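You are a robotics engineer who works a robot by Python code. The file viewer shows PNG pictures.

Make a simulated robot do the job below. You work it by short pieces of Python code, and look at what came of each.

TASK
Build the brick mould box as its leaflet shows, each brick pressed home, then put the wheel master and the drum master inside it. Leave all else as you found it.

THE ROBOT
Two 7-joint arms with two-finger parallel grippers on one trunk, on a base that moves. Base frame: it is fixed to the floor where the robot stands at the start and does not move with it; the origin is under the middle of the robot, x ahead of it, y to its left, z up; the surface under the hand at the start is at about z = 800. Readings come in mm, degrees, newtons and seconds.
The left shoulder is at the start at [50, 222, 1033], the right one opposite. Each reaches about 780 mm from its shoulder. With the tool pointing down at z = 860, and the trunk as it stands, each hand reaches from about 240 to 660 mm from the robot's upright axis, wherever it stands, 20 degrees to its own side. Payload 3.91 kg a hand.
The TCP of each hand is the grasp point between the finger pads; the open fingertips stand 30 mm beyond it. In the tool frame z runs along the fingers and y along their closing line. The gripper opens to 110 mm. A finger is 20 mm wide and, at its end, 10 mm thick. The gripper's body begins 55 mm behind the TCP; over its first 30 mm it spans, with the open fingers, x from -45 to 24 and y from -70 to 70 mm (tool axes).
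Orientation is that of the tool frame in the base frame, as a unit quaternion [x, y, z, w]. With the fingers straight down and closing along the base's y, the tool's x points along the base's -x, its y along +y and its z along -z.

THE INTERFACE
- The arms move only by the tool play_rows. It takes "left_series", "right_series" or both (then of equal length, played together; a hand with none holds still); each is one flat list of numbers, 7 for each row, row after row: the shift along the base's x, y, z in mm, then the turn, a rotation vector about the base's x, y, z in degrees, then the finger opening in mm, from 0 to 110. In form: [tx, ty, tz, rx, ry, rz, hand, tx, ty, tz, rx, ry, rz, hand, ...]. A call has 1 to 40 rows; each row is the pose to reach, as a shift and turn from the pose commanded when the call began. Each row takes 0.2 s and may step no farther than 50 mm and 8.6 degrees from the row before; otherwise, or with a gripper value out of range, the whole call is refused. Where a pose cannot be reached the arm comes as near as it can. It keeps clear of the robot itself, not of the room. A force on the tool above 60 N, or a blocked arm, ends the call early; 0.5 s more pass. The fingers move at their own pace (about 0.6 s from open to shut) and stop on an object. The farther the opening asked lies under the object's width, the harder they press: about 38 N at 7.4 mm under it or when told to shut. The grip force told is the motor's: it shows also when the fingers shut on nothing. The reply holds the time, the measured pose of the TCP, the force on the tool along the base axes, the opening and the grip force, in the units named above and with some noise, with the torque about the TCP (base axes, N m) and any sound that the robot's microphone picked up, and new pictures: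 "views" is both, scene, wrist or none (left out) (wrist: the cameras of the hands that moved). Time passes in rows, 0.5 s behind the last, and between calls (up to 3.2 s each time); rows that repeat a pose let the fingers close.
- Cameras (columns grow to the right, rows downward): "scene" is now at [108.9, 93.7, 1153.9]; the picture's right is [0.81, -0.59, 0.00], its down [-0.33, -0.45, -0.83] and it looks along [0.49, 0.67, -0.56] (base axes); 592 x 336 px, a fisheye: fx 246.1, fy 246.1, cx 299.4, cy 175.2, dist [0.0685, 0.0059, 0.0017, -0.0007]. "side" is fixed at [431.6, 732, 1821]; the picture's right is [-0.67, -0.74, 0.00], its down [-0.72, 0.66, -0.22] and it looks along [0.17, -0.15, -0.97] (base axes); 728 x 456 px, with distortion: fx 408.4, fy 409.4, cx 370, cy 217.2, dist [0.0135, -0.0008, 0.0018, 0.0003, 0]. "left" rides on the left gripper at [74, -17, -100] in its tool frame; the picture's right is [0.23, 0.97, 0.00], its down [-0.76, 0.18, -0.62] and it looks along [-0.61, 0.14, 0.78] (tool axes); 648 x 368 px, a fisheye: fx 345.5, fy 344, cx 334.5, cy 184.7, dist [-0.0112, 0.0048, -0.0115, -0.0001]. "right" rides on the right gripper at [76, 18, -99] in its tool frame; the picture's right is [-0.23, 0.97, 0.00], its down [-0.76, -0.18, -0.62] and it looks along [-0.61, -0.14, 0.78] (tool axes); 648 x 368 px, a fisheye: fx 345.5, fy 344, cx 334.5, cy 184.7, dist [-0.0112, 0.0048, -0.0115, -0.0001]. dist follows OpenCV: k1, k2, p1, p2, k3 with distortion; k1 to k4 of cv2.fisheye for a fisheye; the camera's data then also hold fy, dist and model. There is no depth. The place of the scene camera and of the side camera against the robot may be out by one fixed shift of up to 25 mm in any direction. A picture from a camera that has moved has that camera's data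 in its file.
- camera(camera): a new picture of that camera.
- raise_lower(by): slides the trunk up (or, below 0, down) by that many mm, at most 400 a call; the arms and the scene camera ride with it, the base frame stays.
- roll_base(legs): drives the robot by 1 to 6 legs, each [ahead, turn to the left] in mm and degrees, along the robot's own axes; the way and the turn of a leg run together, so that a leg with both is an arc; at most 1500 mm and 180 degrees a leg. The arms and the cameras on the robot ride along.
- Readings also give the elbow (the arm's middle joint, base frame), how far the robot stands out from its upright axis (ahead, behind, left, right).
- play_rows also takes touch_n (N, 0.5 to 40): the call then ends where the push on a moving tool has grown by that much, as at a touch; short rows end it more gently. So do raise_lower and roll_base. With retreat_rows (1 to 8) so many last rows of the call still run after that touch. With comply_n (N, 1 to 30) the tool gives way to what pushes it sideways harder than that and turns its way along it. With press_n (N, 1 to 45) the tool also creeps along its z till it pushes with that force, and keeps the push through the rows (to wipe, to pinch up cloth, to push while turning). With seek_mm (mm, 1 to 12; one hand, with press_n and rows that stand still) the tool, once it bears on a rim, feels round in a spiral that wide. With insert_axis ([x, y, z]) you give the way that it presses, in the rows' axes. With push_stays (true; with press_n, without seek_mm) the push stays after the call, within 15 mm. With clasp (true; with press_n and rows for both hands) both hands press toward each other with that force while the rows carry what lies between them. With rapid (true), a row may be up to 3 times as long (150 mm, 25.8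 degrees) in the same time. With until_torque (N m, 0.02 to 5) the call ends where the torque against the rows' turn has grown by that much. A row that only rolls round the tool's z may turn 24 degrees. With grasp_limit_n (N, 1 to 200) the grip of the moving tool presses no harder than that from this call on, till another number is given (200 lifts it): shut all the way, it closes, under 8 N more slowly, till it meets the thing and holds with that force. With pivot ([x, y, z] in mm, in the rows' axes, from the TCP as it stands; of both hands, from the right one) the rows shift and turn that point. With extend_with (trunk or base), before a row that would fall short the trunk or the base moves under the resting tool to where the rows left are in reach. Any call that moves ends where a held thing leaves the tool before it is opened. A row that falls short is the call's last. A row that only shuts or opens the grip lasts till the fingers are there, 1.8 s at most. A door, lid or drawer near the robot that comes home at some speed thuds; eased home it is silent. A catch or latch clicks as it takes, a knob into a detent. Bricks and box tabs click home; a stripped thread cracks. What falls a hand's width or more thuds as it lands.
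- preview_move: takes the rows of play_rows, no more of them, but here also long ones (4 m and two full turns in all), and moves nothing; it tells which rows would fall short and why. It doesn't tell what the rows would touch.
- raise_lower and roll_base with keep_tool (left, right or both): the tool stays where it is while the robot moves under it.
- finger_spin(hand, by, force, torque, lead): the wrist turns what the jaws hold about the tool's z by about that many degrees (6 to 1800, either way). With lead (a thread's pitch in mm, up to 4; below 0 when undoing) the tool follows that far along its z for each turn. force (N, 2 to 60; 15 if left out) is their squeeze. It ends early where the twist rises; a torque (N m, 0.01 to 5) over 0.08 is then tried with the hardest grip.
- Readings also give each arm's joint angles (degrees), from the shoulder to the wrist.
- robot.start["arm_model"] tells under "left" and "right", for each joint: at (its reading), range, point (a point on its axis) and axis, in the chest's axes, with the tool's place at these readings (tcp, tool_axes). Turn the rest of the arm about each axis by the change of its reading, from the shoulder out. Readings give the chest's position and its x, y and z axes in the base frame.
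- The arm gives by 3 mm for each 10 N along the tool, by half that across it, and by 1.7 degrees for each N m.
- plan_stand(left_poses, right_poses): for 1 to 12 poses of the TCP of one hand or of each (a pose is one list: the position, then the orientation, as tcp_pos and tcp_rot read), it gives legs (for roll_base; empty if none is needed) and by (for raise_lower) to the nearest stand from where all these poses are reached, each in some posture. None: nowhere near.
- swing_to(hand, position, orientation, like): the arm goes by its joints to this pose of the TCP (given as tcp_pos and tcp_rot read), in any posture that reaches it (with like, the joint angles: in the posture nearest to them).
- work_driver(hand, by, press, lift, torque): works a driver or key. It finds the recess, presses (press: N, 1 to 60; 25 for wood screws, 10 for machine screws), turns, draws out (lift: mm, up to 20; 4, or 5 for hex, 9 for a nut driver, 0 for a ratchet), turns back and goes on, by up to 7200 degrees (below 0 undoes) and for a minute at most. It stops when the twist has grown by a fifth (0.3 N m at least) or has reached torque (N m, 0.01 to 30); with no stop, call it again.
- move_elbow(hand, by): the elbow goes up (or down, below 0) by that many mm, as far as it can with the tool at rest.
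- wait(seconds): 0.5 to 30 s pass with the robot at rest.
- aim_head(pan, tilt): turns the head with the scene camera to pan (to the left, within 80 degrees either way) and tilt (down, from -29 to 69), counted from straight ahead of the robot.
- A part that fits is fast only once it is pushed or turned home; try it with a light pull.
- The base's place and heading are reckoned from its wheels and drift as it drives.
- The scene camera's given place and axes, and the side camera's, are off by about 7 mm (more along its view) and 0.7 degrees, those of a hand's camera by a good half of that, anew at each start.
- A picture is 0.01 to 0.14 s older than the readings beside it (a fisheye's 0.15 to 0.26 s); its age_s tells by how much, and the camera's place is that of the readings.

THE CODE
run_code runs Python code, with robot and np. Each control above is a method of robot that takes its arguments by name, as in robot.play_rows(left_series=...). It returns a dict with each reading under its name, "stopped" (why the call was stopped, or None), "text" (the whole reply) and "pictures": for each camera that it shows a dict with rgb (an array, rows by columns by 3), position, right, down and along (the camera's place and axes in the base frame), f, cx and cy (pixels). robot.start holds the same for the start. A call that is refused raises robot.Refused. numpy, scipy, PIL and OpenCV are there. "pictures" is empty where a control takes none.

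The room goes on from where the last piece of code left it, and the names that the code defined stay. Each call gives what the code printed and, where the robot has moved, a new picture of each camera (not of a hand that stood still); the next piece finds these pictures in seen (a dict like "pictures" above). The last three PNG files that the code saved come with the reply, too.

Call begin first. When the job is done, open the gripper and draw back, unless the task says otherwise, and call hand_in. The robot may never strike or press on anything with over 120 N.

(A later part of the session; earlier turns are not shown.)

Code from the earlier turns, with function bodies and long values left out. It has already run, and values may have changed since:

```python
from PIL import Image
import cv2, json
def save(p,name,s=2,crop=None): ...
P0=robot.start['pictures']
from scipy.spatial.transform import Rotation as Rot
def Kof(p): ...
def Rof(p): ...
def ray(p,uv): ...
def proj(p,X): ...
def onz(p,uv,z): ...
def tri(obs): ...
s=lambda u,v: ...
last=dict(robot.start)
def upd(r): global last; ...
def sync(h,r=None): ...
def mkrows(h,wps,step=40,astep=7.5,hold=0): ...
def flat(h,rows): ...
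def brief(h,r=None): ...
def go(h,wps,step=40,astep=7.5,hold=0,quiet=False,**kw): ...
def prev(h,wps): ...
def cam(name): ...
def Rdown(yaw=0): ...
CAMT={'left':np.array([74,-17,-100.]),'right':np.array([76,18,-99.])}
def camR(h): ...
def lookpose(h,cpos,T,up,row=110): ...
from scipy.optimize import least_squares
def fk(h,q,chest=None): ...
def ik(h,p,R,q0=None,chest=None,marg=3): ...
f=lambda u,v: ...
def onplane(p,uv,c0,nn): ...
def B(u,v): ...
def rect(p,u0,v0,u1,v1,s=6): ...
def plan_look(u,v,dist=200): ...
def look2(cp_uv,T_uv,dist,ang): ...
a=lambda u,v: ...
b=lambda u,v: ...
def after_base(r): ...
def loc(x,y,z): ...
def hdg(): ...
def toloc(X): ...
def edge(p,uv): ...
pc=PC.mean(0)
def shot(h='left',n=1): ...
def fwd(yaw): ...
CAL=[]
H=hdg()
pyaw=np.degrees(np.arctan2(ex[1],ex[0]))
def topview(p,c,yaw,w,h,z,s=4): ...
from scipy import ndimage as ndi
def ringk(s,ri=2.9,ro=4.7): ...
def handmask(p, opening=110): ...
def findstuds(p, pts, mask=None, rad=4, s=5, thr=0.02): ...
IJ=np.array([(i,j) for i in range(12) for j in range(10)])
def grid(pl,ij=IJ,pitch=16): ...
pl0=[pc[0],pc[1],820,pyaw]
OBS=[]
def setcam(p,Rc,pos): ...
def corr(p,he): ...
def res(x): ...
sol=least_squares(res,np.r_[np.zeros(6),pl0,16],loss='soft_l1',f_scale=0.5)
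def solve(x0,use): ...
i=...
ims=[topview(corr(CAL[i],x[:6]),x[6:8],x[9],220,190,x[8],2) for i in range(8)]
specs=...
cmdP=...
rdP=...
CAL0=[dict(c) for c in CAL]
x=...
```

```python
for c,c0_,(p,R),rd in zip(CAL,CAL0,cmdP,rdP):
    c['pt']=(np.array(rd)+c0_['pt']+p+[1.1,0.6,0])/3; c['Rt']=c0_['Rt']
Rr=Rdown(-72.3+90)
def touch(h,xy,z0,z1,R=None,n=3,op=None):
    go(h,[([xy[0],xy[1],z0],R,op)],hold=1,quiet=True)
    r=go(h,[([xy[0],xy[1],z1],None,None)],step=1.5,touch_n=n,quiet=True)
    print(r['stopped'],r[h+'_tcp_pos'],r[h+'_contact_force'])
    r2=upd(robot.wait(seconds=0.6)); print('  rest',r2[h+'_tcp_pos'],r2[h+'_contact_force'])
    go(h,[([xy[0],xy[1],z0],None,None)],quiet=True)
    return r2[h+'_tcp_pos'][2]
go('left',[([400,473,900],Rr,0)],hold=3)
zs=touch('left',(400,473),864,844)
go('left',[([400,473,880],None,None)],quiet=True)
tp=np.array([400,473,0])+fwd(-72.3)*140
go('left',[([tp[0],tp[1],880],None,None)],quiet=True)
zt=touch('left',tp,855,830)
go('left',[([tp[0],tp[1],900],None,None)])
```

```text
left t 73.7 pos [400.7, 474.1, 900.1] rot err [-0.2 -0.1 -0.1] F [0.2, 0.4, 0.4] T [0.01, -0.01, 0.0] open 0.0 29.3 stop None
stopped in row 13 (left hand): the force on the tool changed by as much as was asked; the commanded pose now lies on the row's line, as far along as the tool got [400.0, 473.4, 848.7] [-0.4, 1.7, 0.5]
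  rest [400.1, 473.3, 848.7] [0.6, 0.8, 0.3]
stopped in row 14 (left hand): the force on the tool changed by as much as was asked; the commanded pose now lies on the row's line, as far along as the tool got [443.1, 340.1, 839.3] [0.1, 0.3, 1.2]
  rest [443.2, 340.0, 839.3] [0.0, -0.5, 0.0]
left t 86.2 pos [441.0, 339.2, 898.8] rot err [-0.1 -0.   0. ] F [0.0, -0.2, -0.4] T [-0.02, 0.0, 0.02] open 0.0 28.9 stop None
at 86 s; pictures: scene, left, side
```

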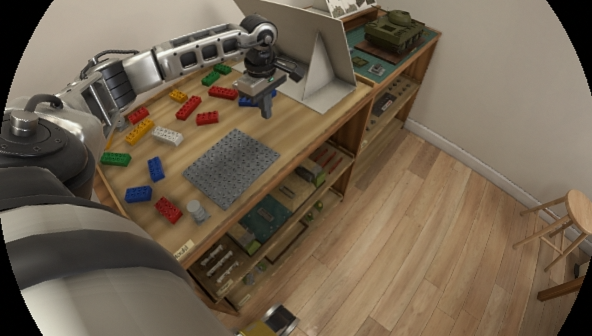

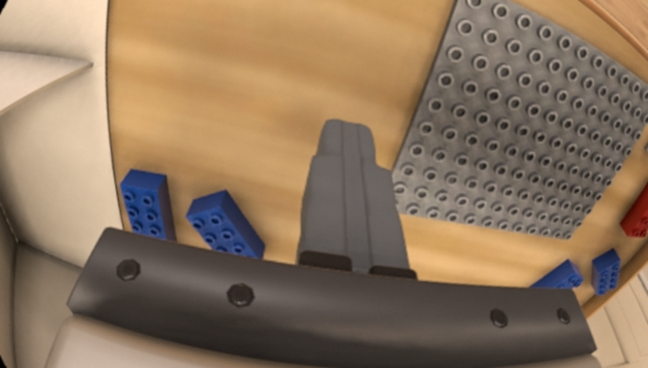

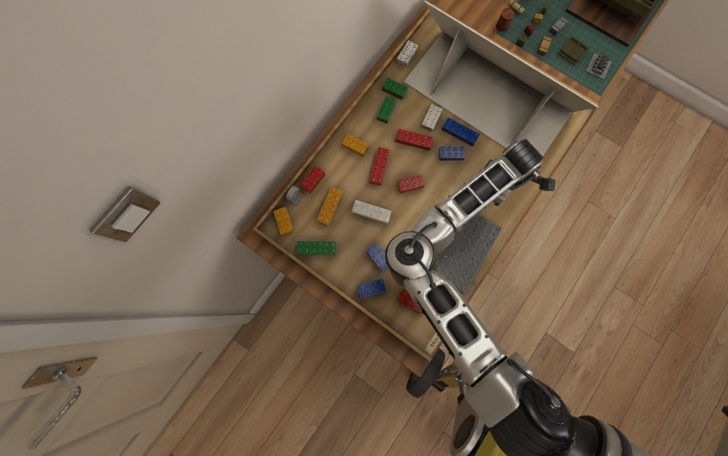

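```python
def jit(c,d):
    q=dict(c); q['pt']=c['pt']+d[:3]; q['Rt']=Rot.from_rotvec(np.radians(d[3:]))*c['Rt']; return q
def solve2(x0,pitchsig=0.2):
    n=len(CAL)
    def res(x):
        G=grid(x[6:10],pitch=x[10]); out=[]
        for i in range(n):
            d=x[11+6*i:17+6*i]; o=OBS[i]; q=corr(jit(CAL[i],d),x[:6])
            e=(proj(q,G[[k[0] for k in o]])-np.array([k[1] for k in o])).ravel()
            out.append(np.sign(e)*np.sqrt(2*(np.sqrt(1+(e/0.3)**2)-1))*0.35)
            out.append(np.r_[d[:3]/0.6,d[3:]/0.1])
        out.append(np.r_[x[:3]/3,x[3:6]/0.3,(x[8]-818.6)/0.6,(x[10]-16)/pitchsig])
        return np.concatenate(out)
    sol=least_squares(res,np.r_[x0[:11],np.zeros(6*n)])
    sd=np.sqrt(np.diag(np.linalg.inv(sol.jac.T@sol.jac)))
    print(sol.x[:11].round(2).tolist(),'\nsd',sd[:11].round(2).tolist(),sol.cost)
    print(np.array2string(sol.x[11:].reshape(-1,6),precision=2))
    return sol.x
x=solve2(x)
x=solve2(x,0.001)
```

```text
[0.67, -4.2, 4.88, -0.36, -0.01, 0.16, 399.71, 473.39, 818.9, -72.23, 16.07] 
sd [0.69, 0.6, 1.21, 0.07, 0.16, 0.21, 0.28, 0.28, 0.58, 0.25, 0.09] 45.05336625497351
[[-0.39  0.03 -0.32  0.01  0.03 -0.02]
 [-0.23 -0.42 -0.04 -0.02 -0.    0.01]
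 [-0.42  0.   -0.32 -0.01  0.03 -0.01]
 [ 0.57  0.83  0.06  0.04 -0.01 -0.03]
 [ 0.49 -0.41  0.3  -0.03 -0.03  0.07]
 [ 0.16 -0.32  0.12  0.    0.    0.05]
 [-0.26 -0.19  0.02  0.03  0.02 -0.01]
 [ 0.08  0.48 -0.13  0.06 -0.   -0.08]]
[0.23, -4.1, 5.67, -0.35, -0.01, 0.16, 399.73, 473.42, 818.94, -72.23, 16.0] 
sd [0.37, 0.58, 0.64, 0.07, 0.16, 0.21, 0.28, 0.28, 0.57, 0.25, 0.0] 45.34094037494414
[[-0.37 -0.04 -0.42  0.01  0.03 -0.02]
 [-0.27 -0.38  0.03 -0.02 -0.    0.01]
 [-0.33  0.03 -0.41 -0.01  0.03 -0.01]
 [ 0.46  0.8   0.16  0.04 -0.01 -0.03]
 [ 0.49 -0.4   0.33 -0.03 -0.03  0.07]
 [ 0.15 -0.21  0.02  0.01  0.    0.05]
 [-0.21 -0.31  0.09  0.02  0.02 -0.01]
 [ 0.09  0.5  -0.15  0.06 -0.   -0.08]]
at 86 s; pictures: none, as the robot has not moved
```

```python
HE=x[:6].copy(); PLATE=np.array([399.73,473.42,818.8,-72.23]); ZT=809.3
def snap(n=1):
    p=shot('left',n)
    p['pt']=(p['pt']+np.array(last['left_tcp_pos']))/2
    q=corr(p,HE); q['open']=last['left_opening']; return q
def draw(p,segs=(),pts=(),s=3,crop=None,col=(0,255,0)):
    im=cv2.resize(p['rgb'],None,fx=s,fy=s,interpolation=cv2.INTER_CUBIC)
    for a,b in segs:
        uv=(proj(p,np.linspace(a,b,8))+.5)*s-.5
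        cv2.polylines(im,[np.round(uv*8).astype(np.int32)],False,col,1,cv2.LINE_AA,3)
    if len(pts):
        for u in (proj(p,pts)+.5)*s-.5: cv2.circle(im,(int(u[0]*8),int(u[1]*8)),12,col,-1,cv2.LINE_AA,3)
    if crop is not None:
        x0,y0,x1,y1=[int(v*s) for v in crop]; im=im[max(y0,0):y1,max(x0,0):x1]
    return im
p=snap(2); T=lambda v:p['pt']+p['Rt'].apply(v)
segs=[(T([10,0,30]),T([10,0,-40])),(T([10,-10,30]),T([10,10,30]))]
Image.fromarray(draw(p,segs,grid(PLATE),4,(270,60,600,280))).save('a.png')
go('left',[(loc(300,480,1000),Rdown(H+90),110)])
SV=[]
for lx,ly,z,yaw in [(380,560,1020,60),(260,620,1020,90),(110,620,1020,90),(110,480,1020,110)]:
    q,e=ik('left',loc(lx,ly,z),Rdown(H+yaw)); print(q,e)
    if e<1:
        go('left',[(loc(lx,ly,z),Rdown(H+yaw),None)],hold=3); SV.append(snap(2))
save(np.vstack([np.hstack([c['rgb'] for c in SV[i:i+2]]) for i in range(0,len(SV)-1,2)]),'b.png',1.3)
```

```text
left t 87.7 pos [458.5, 486.4, 1000.6] rot err [ 0.2 -0.1  0.2] F [0.3, 0.3, 0.5] T [-0.01, -0.02, -0.02] open 110.1 0.1 stop None
[  53.5   83.1  -43.4   80.4  -95.8   99.4 -124.9] 0.00403586767629793
left t 89.1 pos [555.5, 426.7, 1017.9] rot err [ 0.1 -0.  -0.1] F [0.7, 0.6, -0.1] T [0.0, 0.0, -0.03] open 110.1 0.0 stop None
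[  49.8  108.9  -59.3   87.5  -77.5   82.7 -108.8] 0.002361622736382178
left t 90.8 pos [585.2, 559.6, 1020.3] rot err [ 0.  -0.3  0.2] F [-0.5, -0.7, 0.3] T [0.0, 0.0, 0.01] open 110.1 0.0 stop None
[  54.   134.2  -79.5  101.1  -68.1   70.  -124.7] 0.0014381393301018004
left t 92.4 pos [548.2, 698.5, 1019.3] rot err [ 0.  -0.3  0. ] F [0.5, 0.2, 0.6] T [0.02, -0.03, 0.02] open 110.1 0.2 stop None
[ 71.6 144.  -79.6 134.  -79.7  79.3 -79.7] 0.007721592785132256
left t 93.9 pos [411.0, 670.4, 1020.7] rot err [ 0.3 -0.3 -0.1] F [0.7, -1.1, -0.5] T [-0.03, 0.0, 0.01] open 110.1 0.1 stop None
at 94 s; pictures: scene, left, side, a.png, b.png
```

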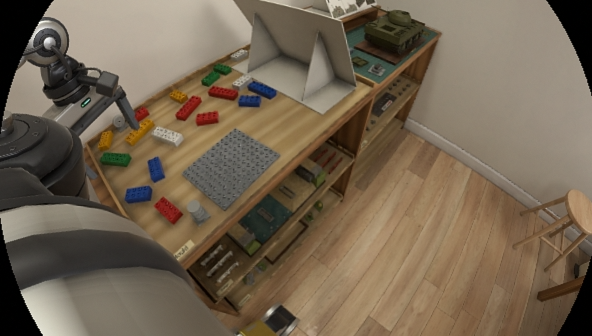

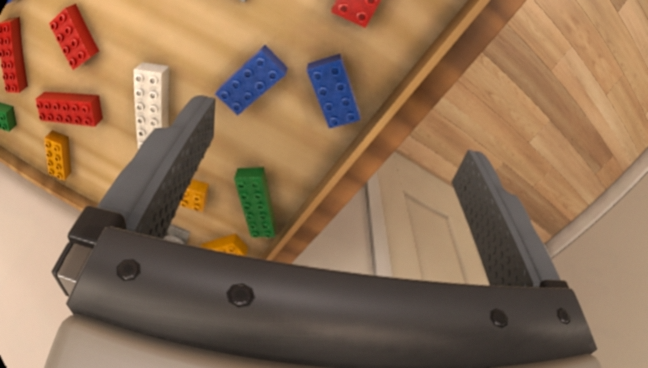

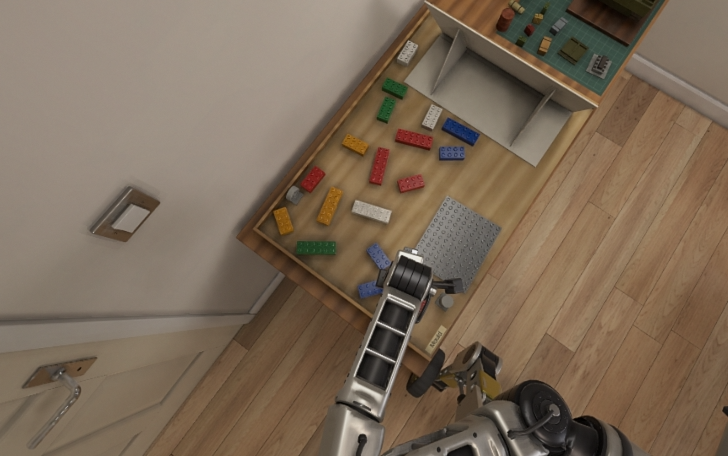

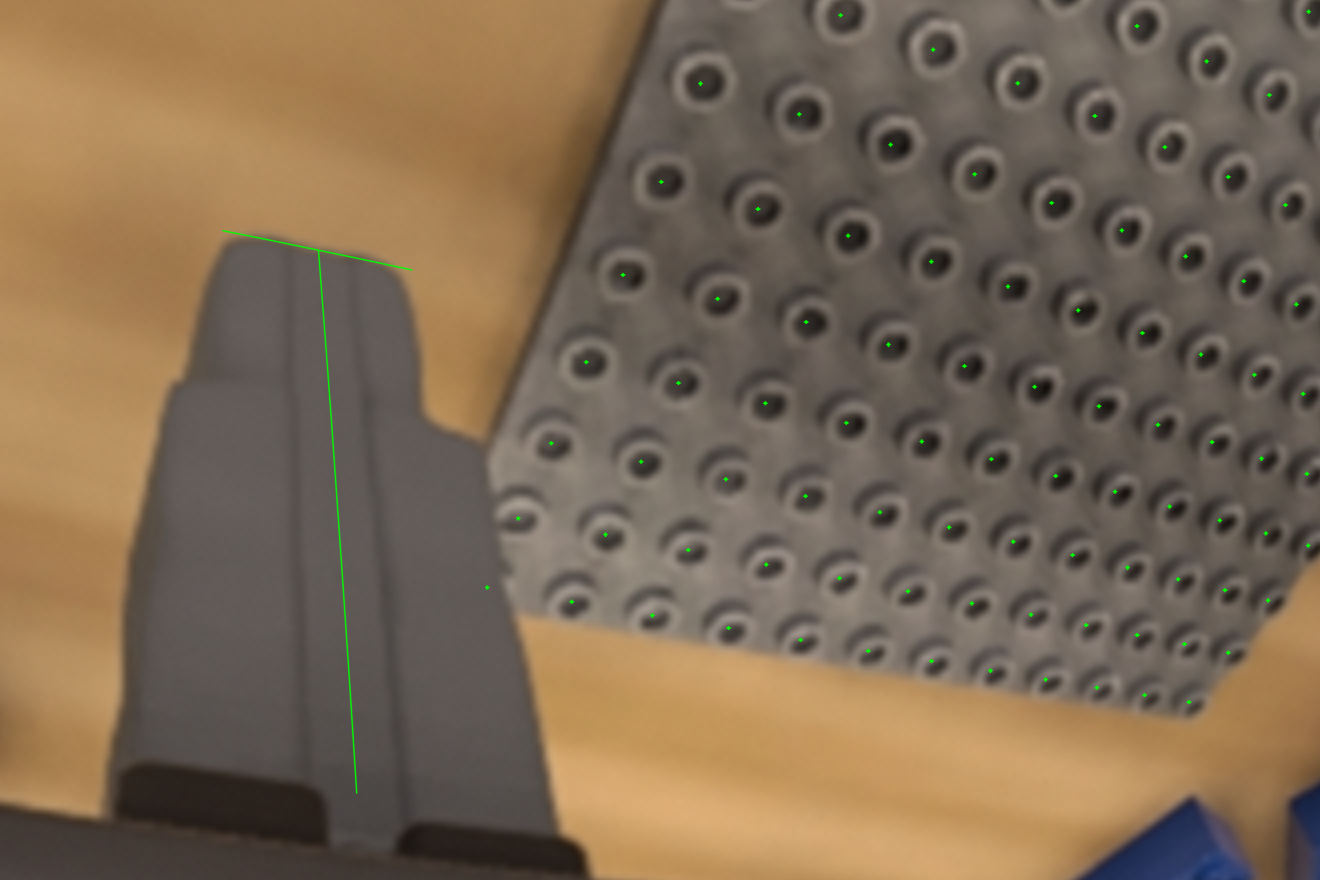

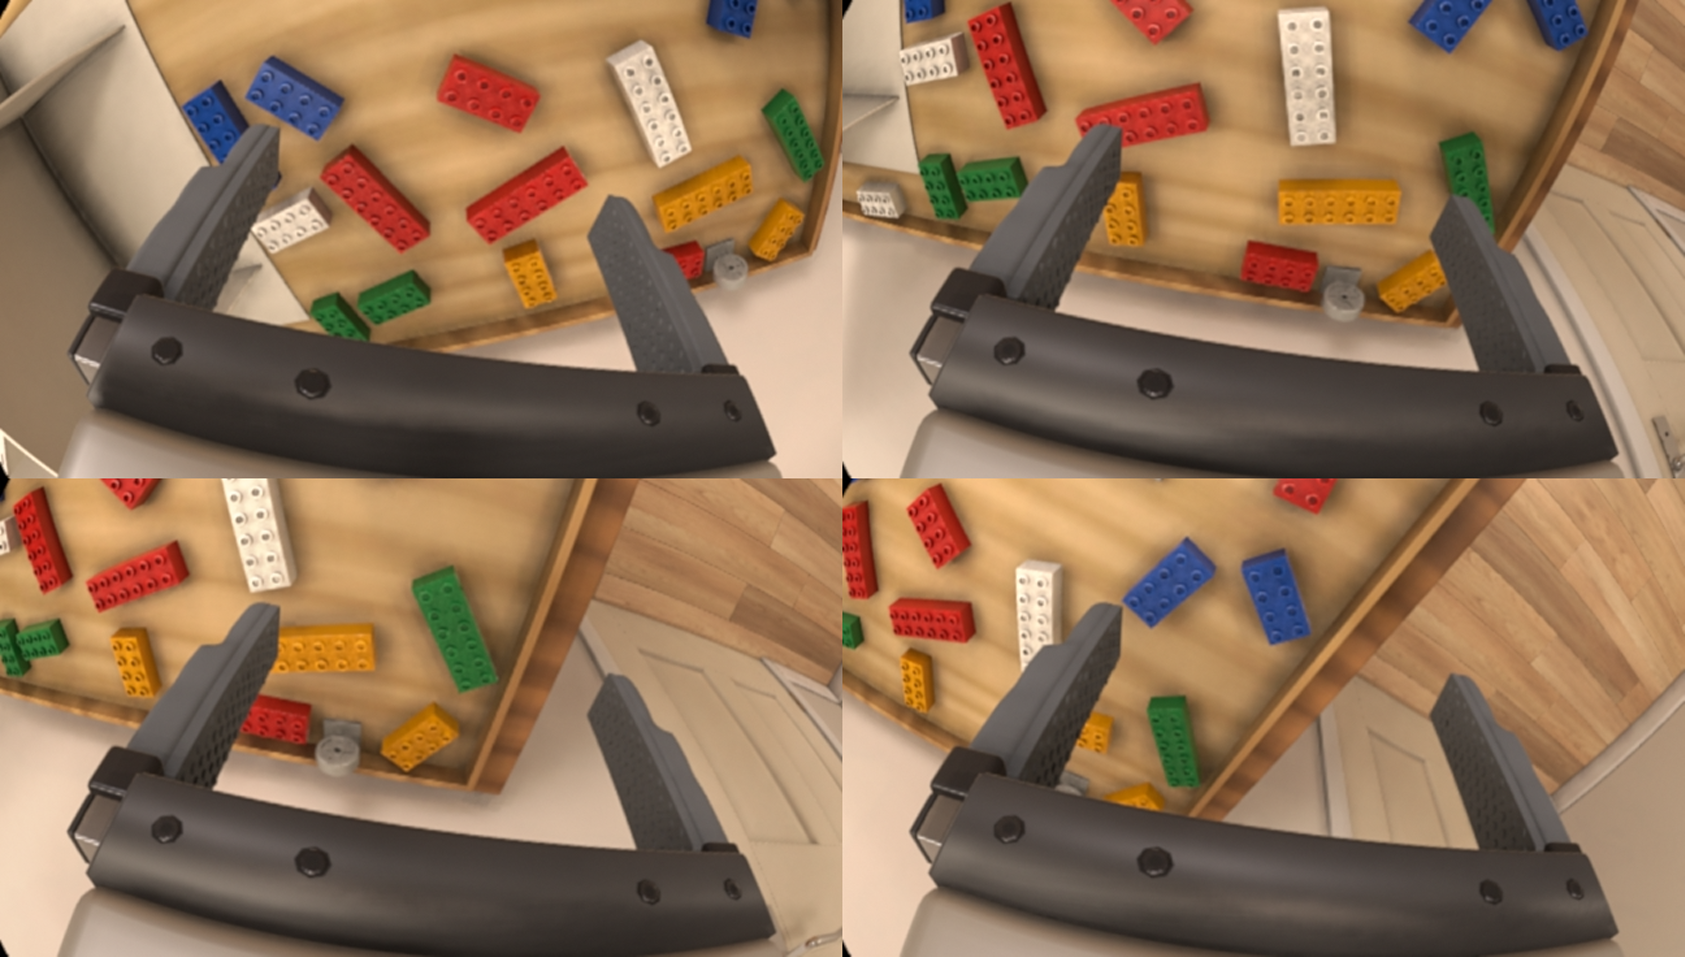

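```python
BH=19.2; SH=3.8
ends={'W4a':(575,125,553,185),'G4a':(495,250,558,280),'G4b':(512,295,487,360),'W4b':(652,318,622,382),'B6':(677,368,770,418),'R6a':(530,403,637,430),'B4a':(659,457,733,457),'Y4a':(376,417,440,448),'R6b':(492,445,467,548),'R4a':(538,558,608,538),'R4b':(300,508,257,565),'Y6':(350,567,307,668),'W6':(400,615,512,648),'Y4b':(178,627,202,698),'G6':(230,742,347,742),'B4b':(455,738,498,800),'B4c':(418,878,494,855),'R4c':(545,886,613,920)}
sc=lambda u,v:(220+(u+.5)/3-.5,(v+.5)/3-.5)
def rigid2(A,Bm):
    A=np.array(A)[:,:2];Bm=np.array(Bm)[:,:2]; a=A-A.mean(0); b=Bm-Bm.mean(0)
    th=np.arctan2((a[:,0]*b[:,1]-a[:,1]*b[:,0]).sum(),(a*b).sum()); M=np.array([[np.cos(th),-np.sin(th)],[np.sin(th),np.cos(th)]])
    return M,Bm.mean(0)-M@A.mean(0),np.degrees(th)
S=P0['side']
Ms,ts,ths=rigid2(onz(S,[sc(738,880),sc(845,686),sc(683,588),sc(569,775)],798),grid(PLATE,[(-.5,-.5),(11.5,-.5),(11.5,9.5),(-.5,9.5)]))
print(ths,ts)
BR={}
for k,e in ends.items():
    E=onz(S,[sc(*e[:2]),sc(*e[2:])],811)[:,:2]@Ms.T+ts; d=E[1]-E[0]
    BR[k]=np.array([*E.mean(0),np.degrees(np.arctan2(d[1],d[0]))])
def blen(k): return 16*int(k[1])
def boxedges(L,W,Hh,o,R,campos):
    # o: centre of the bottom face; R: 3x3; returns visible edges
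    c=(campos-o)@R; a=L/2-.1; b=W/2-.1; E=[]
    cs=[(a,b),(-a,b),(-a,-b),(a,-b)]; vis=[c[1]>b,c[0]<-a,c[1]<-b,c[0]>a]
    for i in range(4):
        p,q=cs[i],cs[(i+1)%4]
        E.append(([*p,Hh],[*q,Hh],'near' if vis[i] else 'far'))
        if vis[i]: E.append(([*p,0],[*q,0],'bot'))
        if vis[i] or vis[i-1]: E.append(([*p,0],[*p,Hh],'vert'))
    return [(o+R@np.array(p),o+R@np.array(q),t) for p,q,t in E]
def Rz(yaw): return Rot.from_euler('z',yaw,degrees=True).as_matrix()
def bedges(k,b,p,z=None): return boxedges(blen(k),32,BH,np.array([b[0],b[1],ZT if z is None else z]),Rz(b[2]),p['position'])
def prep(p):
    if 'gx' not in p:
        f=np.log(p['rgb'].astype(np.float32)+15); f=cv2.GaussianBlur(f,(0,0),0.7)
        p['gx']=cv2.Sobel(f,cv2.CV_32F,1,0,ksize=1)/2; p['gy']=cv2.Sobel(f,cv2.CV_32F,0,1,ksize=1)/2
        p['mask']=handmask(p,p.get('open',110))
    return p
def samp(im,uv):
    sh=uv.shape[:-1]; m=uv.reshape(-1,2).astype(np.float32); out=[]
    for i in range(0,len(m),30000):
        out.append(cv2.remap(im,m[i:i+30000,0:1],m[i:i+30000,1:2],cv2.INTER_LINEAR).reshape(min(30000,len(m)-i),-1))
    return np.concatenate(out).reshape(sh+(-1,))
def edgepts(E,sp=3):
    X=[];D=[]
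    for a,b,t in E:
        L=np.linalg.norm(b-a); n=max(2,int((L-4)/sp)); d=(b-a)/L
        for s_ in np.linspace(2.5,L-2.5,n): X.append(a+d*s_); D.append(d)
    return np.array(X),np.array(D)
def normals(p,X,D):
    uv=proj(p,X); t=proj(p,X+D*.5)-uv; t/=np.linalg.norm(t,axis=1)[:,None]; return uv,np.c_[-t[:,1],t[:,0]]
def gmag(p,uv,n):
    g=samp(p['gx'],uv)*n[...,0:1]+samp(p['gy'],uv)*n[...,1:2]
    return np.linalg.norm(g,axis=-1)
def coarse(k,b,ps,rad=12,ar=10,z=None):
    best=(-1,b)
    dx=np.array([(i,j,0) for i in np.arange(-rad,rad+.1,1.) for j in np.arange(-rad,rad+.1,1.)])
    for da in np.arange(-ar,ar+.1,2):
        sc_=np.zeros(len(dx))
        for p in ps:
            X,D=edgepts(bedges(k,b+[0,0,da],p,z),5); uv,n=normals(p,X,D)
            ok=samp(p['mask'],uv)[:,0]>0
            if ok.sum()<4: continue
            U=proj(p,(X[ok][None]+dx[:,None]).reshape(-1,3)).reshape(len(dx),-1,2)
            sc_+=np.sqrt(gmag(p,U,n[ok][None])).sum(1)
        i=sc_.argmax()
        if sc_[i]>best[0]: best=(sc_[i],b+[dx[i,0],dx[i,1],da])
    return best[1]
def edgeobs(p,X,D,rng=2.5,mask=True):
    uv,n=normals(p,X,D); ts=np.arange(-rng,rng+.01,.25)
    U=uv[:,None]+ts[None,:,None]*n[:,None]; g=gmag(p,U,n[:,None]); g=ndi.gaussian_filter1d(g,1.5,axis=1)
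    i=g.argmax(1); ok=(i>0)&(i<len(ts)-1)&(g.max(1)>0.02)
    if mask: ok&=samp(p['mask'],uv)[:,0]>0
    return ok,uv+ts[i][:,None]*n,n,np.minimum(g.max(1)/0.1,1)
def refine(k,b,ps,z=None):
    b=np.array(b,float); z=ZT if z is None else z
    for rng in(3,2,1.5):
        obs=[]
        for p in ps:
            X,D=edgepts(bedges(k,b,p,z),2); ok,u,n,w=edgeobs(p,X,D,rng)
            obs.append((p,((X-[b[0],b[1],z])@Rz(b[2]))[ok],u[ok],n[ok],w[ok]))
        def f(v): return np.concatenate([((proj(p,Xl@Rz(v[2]).T+[v[0],v[1],z])-u)*n).sum(1)*w for p,Xl,u,n,w in obs if len(u)])
        s_=least_squares(f,b,loss='soft_l1',f_scale=0.4); b=s_.x
    return b,len(s_.fun),np.sqrt(np.mean(s_.fun**2))
def visfrac(k,b,p):
    X,D=edgepts(bedges(k,b,p),5); return (samp(prep(p)['mask'],proj(p,X))[:,0]>0).mean()
def fitbrick(k,ps,rad=12,ar=10,quiet=False):
    ps=[p for p in ps if visfrac(k,BR[k],p)>0.7]
    if not ps: print(k,'unseen'); return
    b=coarse(k,BR[k],ps,rad,ar); b,n,e=refine(k,b,ps)
    if not quiet: print(k,len(ps),b,'moved',b-BR[k],n,round(e,2),'loc',toloc([*b[:2],0])[0,:2])
    BR[k]=b; return b
CC=[]
for c in CAL: q=corr(c,HE); CC.append(q)
for k in BR: fitbrick(k,SV+CC[:6:2]+[CC[3],CC[5]])
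def show(p,ks=None,s=2,crop=None):
    return draw(p,[e[:2] for k in (ks or BR) for e in bedges(k,BR[k],p)],(),s,crop)
Image.fromarray(np.vstack([show(p,None,2,(0,0,648,280)) for p in (SV[0],SV[1],SV[3])])).save('a.png')
```

```text
2.212535568790561 [ 8.6 -0.5]
W4a 1 [877.1 223.3 111.9] moved [-6.9 10.8 -9. ] 110 0.61 loc [656.8 822.3]
G4a 2 [ 816.4  317.8 -158.5] moved [-4.7  4.6 -0.5] 173 0.53 loc [550.4 786.2]
G4b 2 [783.9 371.5 117.8] moved [-5.9 -0.7 -2.2] 223 0.71 loc [490.4 767.7]
W4b 1 [690.8 298.  114.1] moved [-3.   5.7 -0.9] 118 0.45 loc [539.2 659.5]
B6 unseen
R6a 5 [ 672.2  371.7 -145. ] moved [-4.6  0.2  0.3] 528 0.66 loc [463.3 659.3]
B4a 1 [ 580.5  322.2 -129.2] moved [-4.1  1.   1. ] 100 0.73 loc [489.1 558.3]
Y4a 2 [ 759.2  499.8 -158.3] moved [-6. -0. -1.] 152 0.57 loc [360.  774.6]
R6b 4 [674.6 487.3 126.1] moved [-4.8 -2.5 -0.6] 395 0.66 loc [351.7 689.5]
R4a 3 [ 587.3  457.1 -115.4] moved [-4.2 -1.6 -1.8] 261 0.6 loc [359.9 597.5]
R4b 2 [759.1 645.5 105.5] moved [-4.2 -1.   0.1] 181 0.67 loc [218.6 809.7]
Y6 4 [672.9 655.4 117.8] moved [-6.4 -3.1 -0.7] 387 0.6 loc [188.2 728.5]
W6 4 [ 595.8  582.9 -147.5] moved [-4.2 -0.9 -0.6] 564 0.56 loc [239.9 636.1]
Y4b 2 [721.3 767.1 162.7] moved [-2.8 -5.5  2. ] 194 0.66 loc [ 91.5 802.4]
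G6 3 [ 613.9  747.  -130.7] moved [-3.5 -4.  -0.5] 380 0.59 loc [ 85.  693.4]
B4b 2 [497.1 643.1 176.4] moved [-2.7 -2.9  2. ] 204 0.66 loc [157.6 554.9]
B4c 1 [ 449.1  705.3 -116.6] moved [-0.9 -4.7 -3. ] 111 0.64 loc [ 85.6 523.3]
R4c 1 [ 363.8  649.1 -158.2] moved [-0.3 -3.7 -1.9] 106 0.64 loc [119.5 427. ]
at 94 s; pictures: a.png
```

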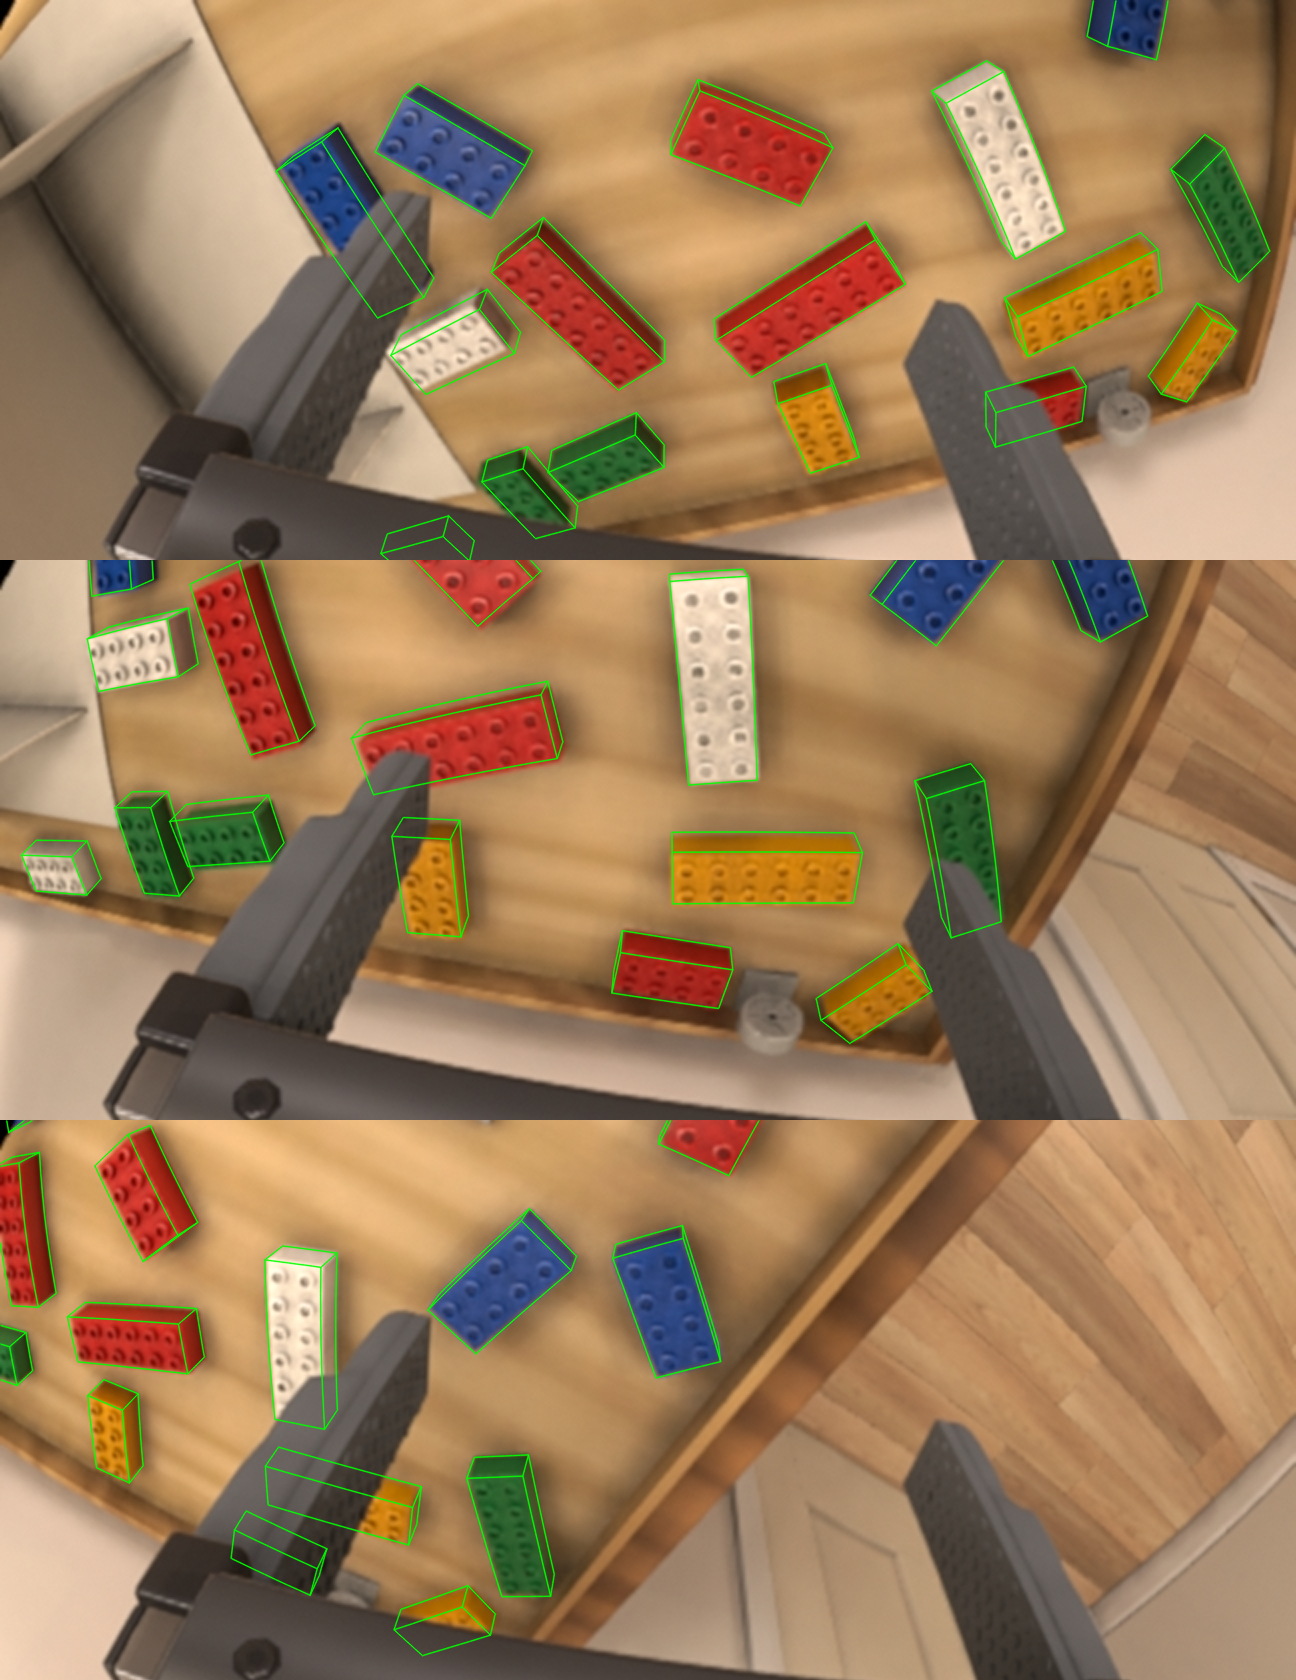

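```python
BR['B6']+=[-4,2,0]
go('left',[(loc(130,480,1060),Rdown(H+60),None)])
after_base(robot.roll_base(legs=[[180,0]]))
p=cam('scene'); 
q=snap(); save(q,'a.png',2)
```

```text
left t 95.8 pos [418.8, 650.2, 1059.4] rot err [ 0.4 -0.2 -0.2] F [-0.1, -0.5, -0.3] T [0.0, 0.0, -0.02] open 110.1 0.0 stop None
None 97.5 [-36.8, 486.4, -76.2] [293.0, 293.0, 528.0, 609.0] [-35.2, 484.4, 1183.6] [461.7, 474.5, 1059.6] [-566.1, 294.9, 1199.2]
d -327 l 483 heading off parallel 1.7
at 98 s; pictures: scene, right, left, side, a.png
```

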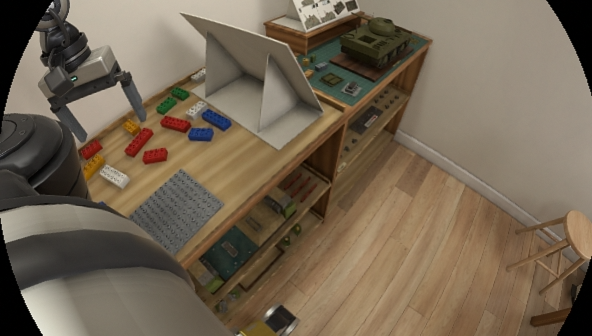

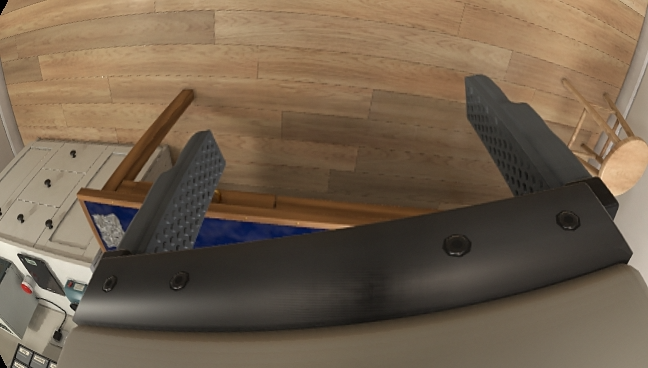

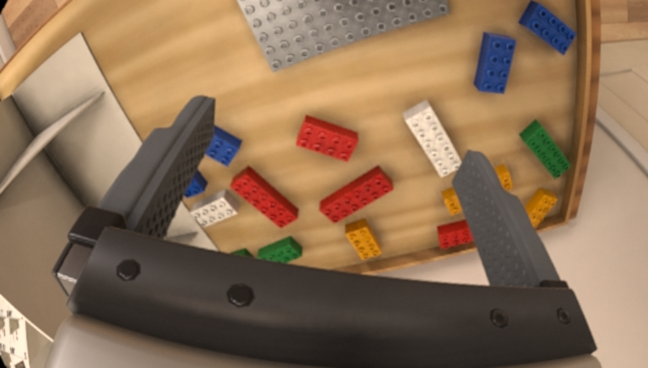

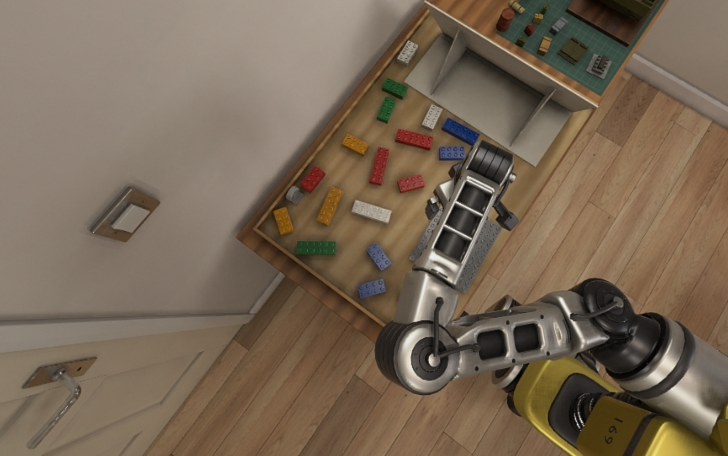

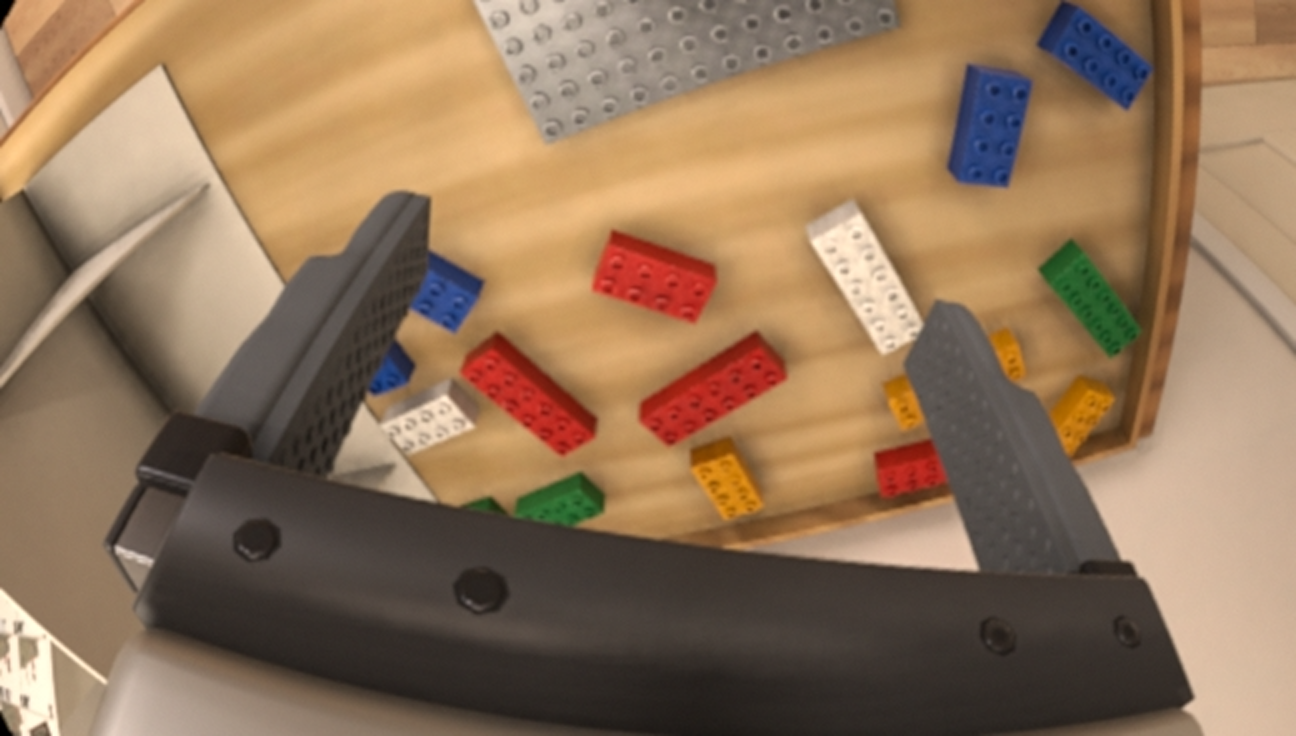

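```python
TB=np.array([-79.4,660.5,-76.4-0.46]); TB[:2]+=fwd(TB[2]+90)[:2]*321   # table frame: x along the edge, y depth
def tb(x,y,z): return np.array([TB[0],TB[1],z])+fwd(TB[2])*x+fwd(TB[2]+90)*y
def totb(X):
    X=np.array(X,float).reshape(-1,3); Y=(X-[TB[0],TB[1],0])@Rz(TB[2]); return Y
def rereg(ps,ks=None,rad=12):
    global PLATE,TB
    A=[];Bn=[]
    for k in (ks or BR):
        use=[p for p in ps if visfrac(k,BR[k],p)>0.9]
        if not use: continue
        b=coarse(k,BR[k],use,rad,4); b,n,e=refine(k,b,use); A.append(BR[k][:2]); Bn.append(b[:2])
    A=np.array(A);Bn=np.array(Bn)
    M,t,th=rigid2(A,Bn); e=np.linalg.norm(A@M.T+t-Bn,axis=1); ok=e<max(2.5,2*np.median(e))
    M,t,th=rigid2(A[ok],Bn[ok]); print('rereg',len(A),ok.sum(),round(th,2),(A@M.T+t-A).mean(0),e)
    for k in BR: BR[k]=np.r_[M@BR[k][:2]+t,BR[k][2]+th]
    PLATE=np.r_[M@PLATE[:2]+t,PLATE[2],PLATE[3]+th]; TB=np.r_[M@TB[:2]+t,TB[2]+th]
    print('robot in table frame',totb(last['chest position'])[0],round(hdg()-TB[2],2))
rereg([q])
after_base(robot.roll_base(legs=[[170,-0.5]]))
q=snap(); rereg([q]); Image.fromarray(show(q)).save('a.png')
```

```text
rereg 6 6 -0.09 [ 1. -1.] [0.9 1.3 1.8 0.5 0.5 1. ]
robot in table frame [ 181.3 -318.9 1183.6] 0.79
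None 99.4 [3.6, 320.3, -76.0] [293.0, 293.0, 528.0, 609.0] [5.2, 323.9, 1182.5] [501.9, 311.6, 1059.5] [-526.1, 135.6, 1197.3]
d -322 l 313 heading off parallel 1.9
rereg 11 8 0.13 [-0.9  1.2] [1.5 3.1 2.1 0.6 1.  0.5 4.  1.  4.1 0.9 1. ]
robot in table frame [ 346.7 -315.3 1182.5] 0.5
at 99 s; pictures: scene, right, left, side, a.png
```

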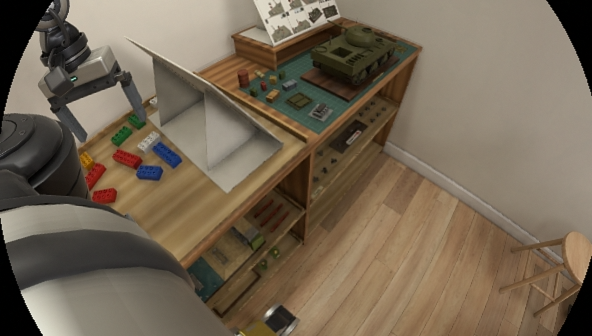

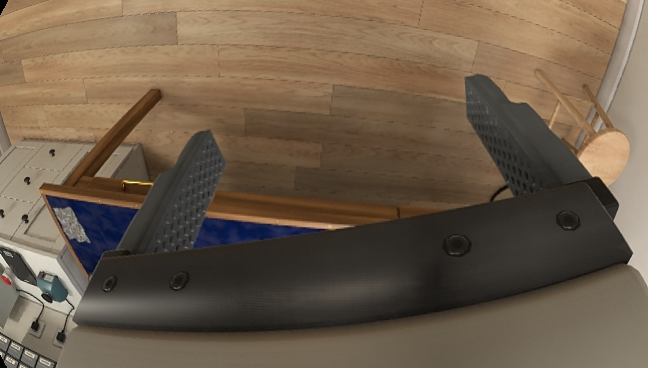

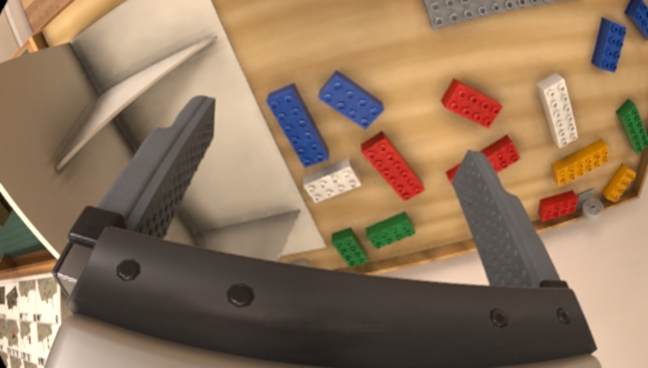

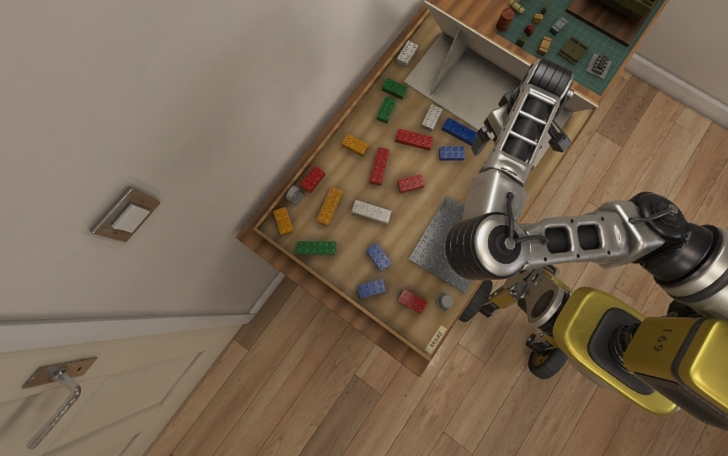

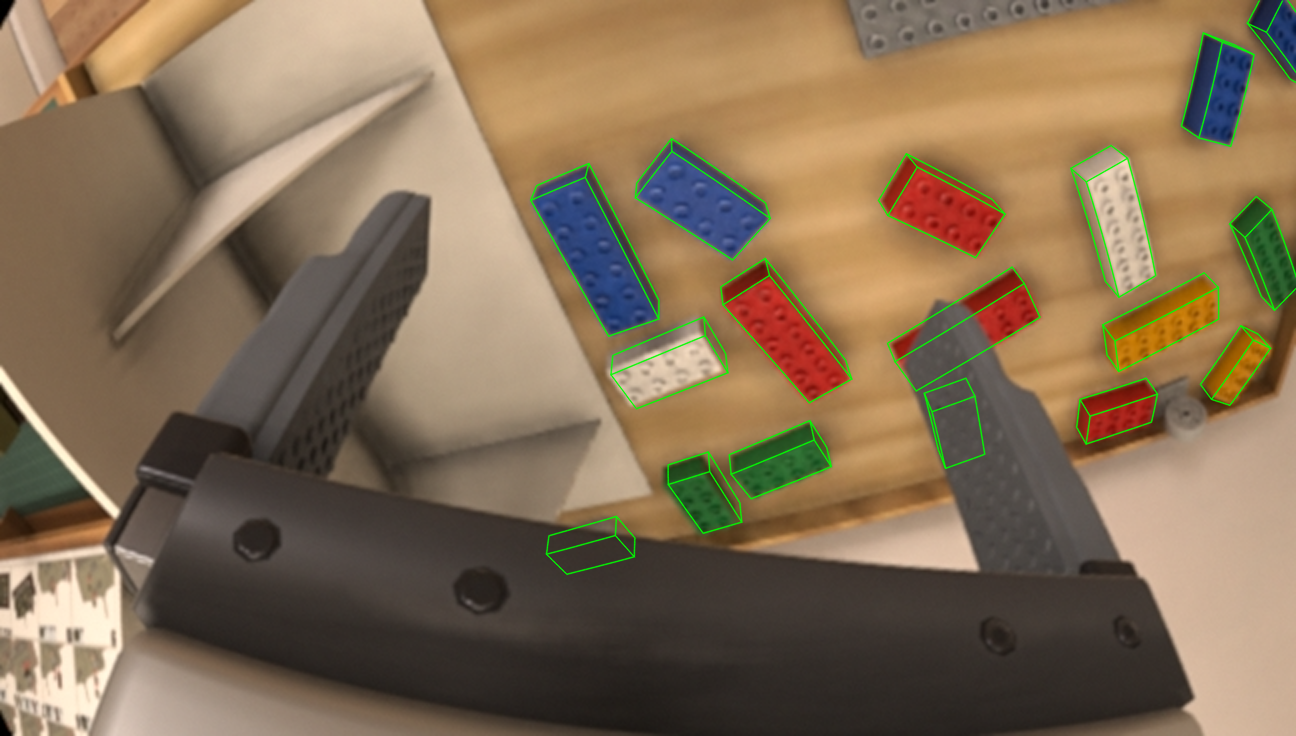

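```python
after_base(robot.raise_lower(by=-110,keep_tool='left'))
def Rt_(yaw,pitch=0,roll=0):
    # tool down, camera looking along table yaw; pitch>0 tips the fingers forward
    return Rot.from_euler('z',TB[2]+yaw,degrees=True)*Rot.from_euler('y',-pitch,degrees=True)*Rot.from_euler('x',roll,degrees=True)*Rot.from_quat([0,1,0,0])
def chk(p,R,q0=None):
    q,e=ik('left',p,R,q0); pts=fk('left',q)[2]
    print('q',q,'err',round(e,1),'elbow',totb(pts[3])[0],'wrist',totb(pts[5])[0]); return e<1
FV=[]
for P,R in [(tb(450,330,1000),Rt_(45,15)),(tb(490,440,960),Rt_(25,15))]:
    if chk(P,R):
        go('left',[(P,R,None)],hold=3,step=25); FV.append(snap(2))
for k in ['W4a','G4a','G4b','W4b','B6','R6a','B4a','Y4a','R6b']:
    fitbrick(k,FV+[q],rad=8,ar=10); print(totb([*BR[k][:2],0])[0],BR[k][2]-TB[2])
Image.fromarray(np.vstack([show(p,None,2.5,(0,0,648,280)) for p in FV])).save('a.png')
```

```text
None 101.6 [3.7, 319.9, -76.0] [293.0, 293.0, 528.0, 609.0] [5.1, 323.0, 1076.2] [501.9, 311.3, 1060.0] [-525.5, 133.8, 1088.3]
d -322 l 312 heading off parallel 1.9
q [  82.   136.4  -69.1  101.1  -84.    89.1 -169. ] err 0.0 elbow [ 194.2  124.1 1111.5] wrist [ 415.2  295.2 1183.5]
left t 103.9 pos [658.4, 369.9, 999.3] rot err [-0.1  0.2 -0.3] F [0.5, -0.3, -0.8] T [0.01, 0.01, 0.01] open 110.1 0.0 stop None
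q [  68.6  124.5  -74.3   93.7  -90.    70.4 -169. ] err 113.7 elbow [ 253.8  161.7 1134.5] wrist [ 493.5  322.2 1124.2]
W4a 1 [875.2 218.9 111. ] moved [-2.2 -4.7 -0.9] 132 0.53 loc [306.2 821.1]
[647.3 507.9   0. ] 187.86218743095034
G4a 2 [ 818.1  314.7 -159.3] moved [ 1.6 -3.5 -0.9] 202 0.63 loc [199.7 788.4]
[541.1 474.2   0. ] -82.48907057042165
G4b 2 [783.8 371.8 117.4] moved [-0.3 -0.  -0.5] 203 0.66 loc [136.1 768.5]
[477.6 453.7   0. ] 194.17739132533094
W4b 2 [689.5 295.3 113.9] moved [-1.5 -3.  -0.3] 260 0.49 loc [188.1 658.8]
[530.6 344.5   0. ] 190.67780597712976
B6 1 [ 611.1  264.8 -160.8] moved [1.2 1.  0.1] 145 0.57 loc [199.2 575.4]
[542.4 261.2   0. ] -83.9914738916056
R6a 1 [ 672.7  371.4 -146.1] moved [ 0.3 -0.5 -1.2] 126 0.61 loc [110.2 660.4]
[452.7 345.5   0. ] -69.31104413802827
B4a 1 [ 579.7  321.5 -129.9] moved [-1.  -0.8 -0.8] 110 0.61 loc [136.6 558.3]
[480.  243.5   0. ] -53.12291537377233
Y4a 1 [ 759.4  499.9 -157.3] moved [ 0.2 -0.2  1. ] 51 0.51 loc [  5.9 775.1]
[347.3 459.2   0. ] -80.48995984256764
R6b unseen
[340.1 373.9   0. ] 202.91261683860483
at 104 s; pictures: scene, right, left, side, a.png
```

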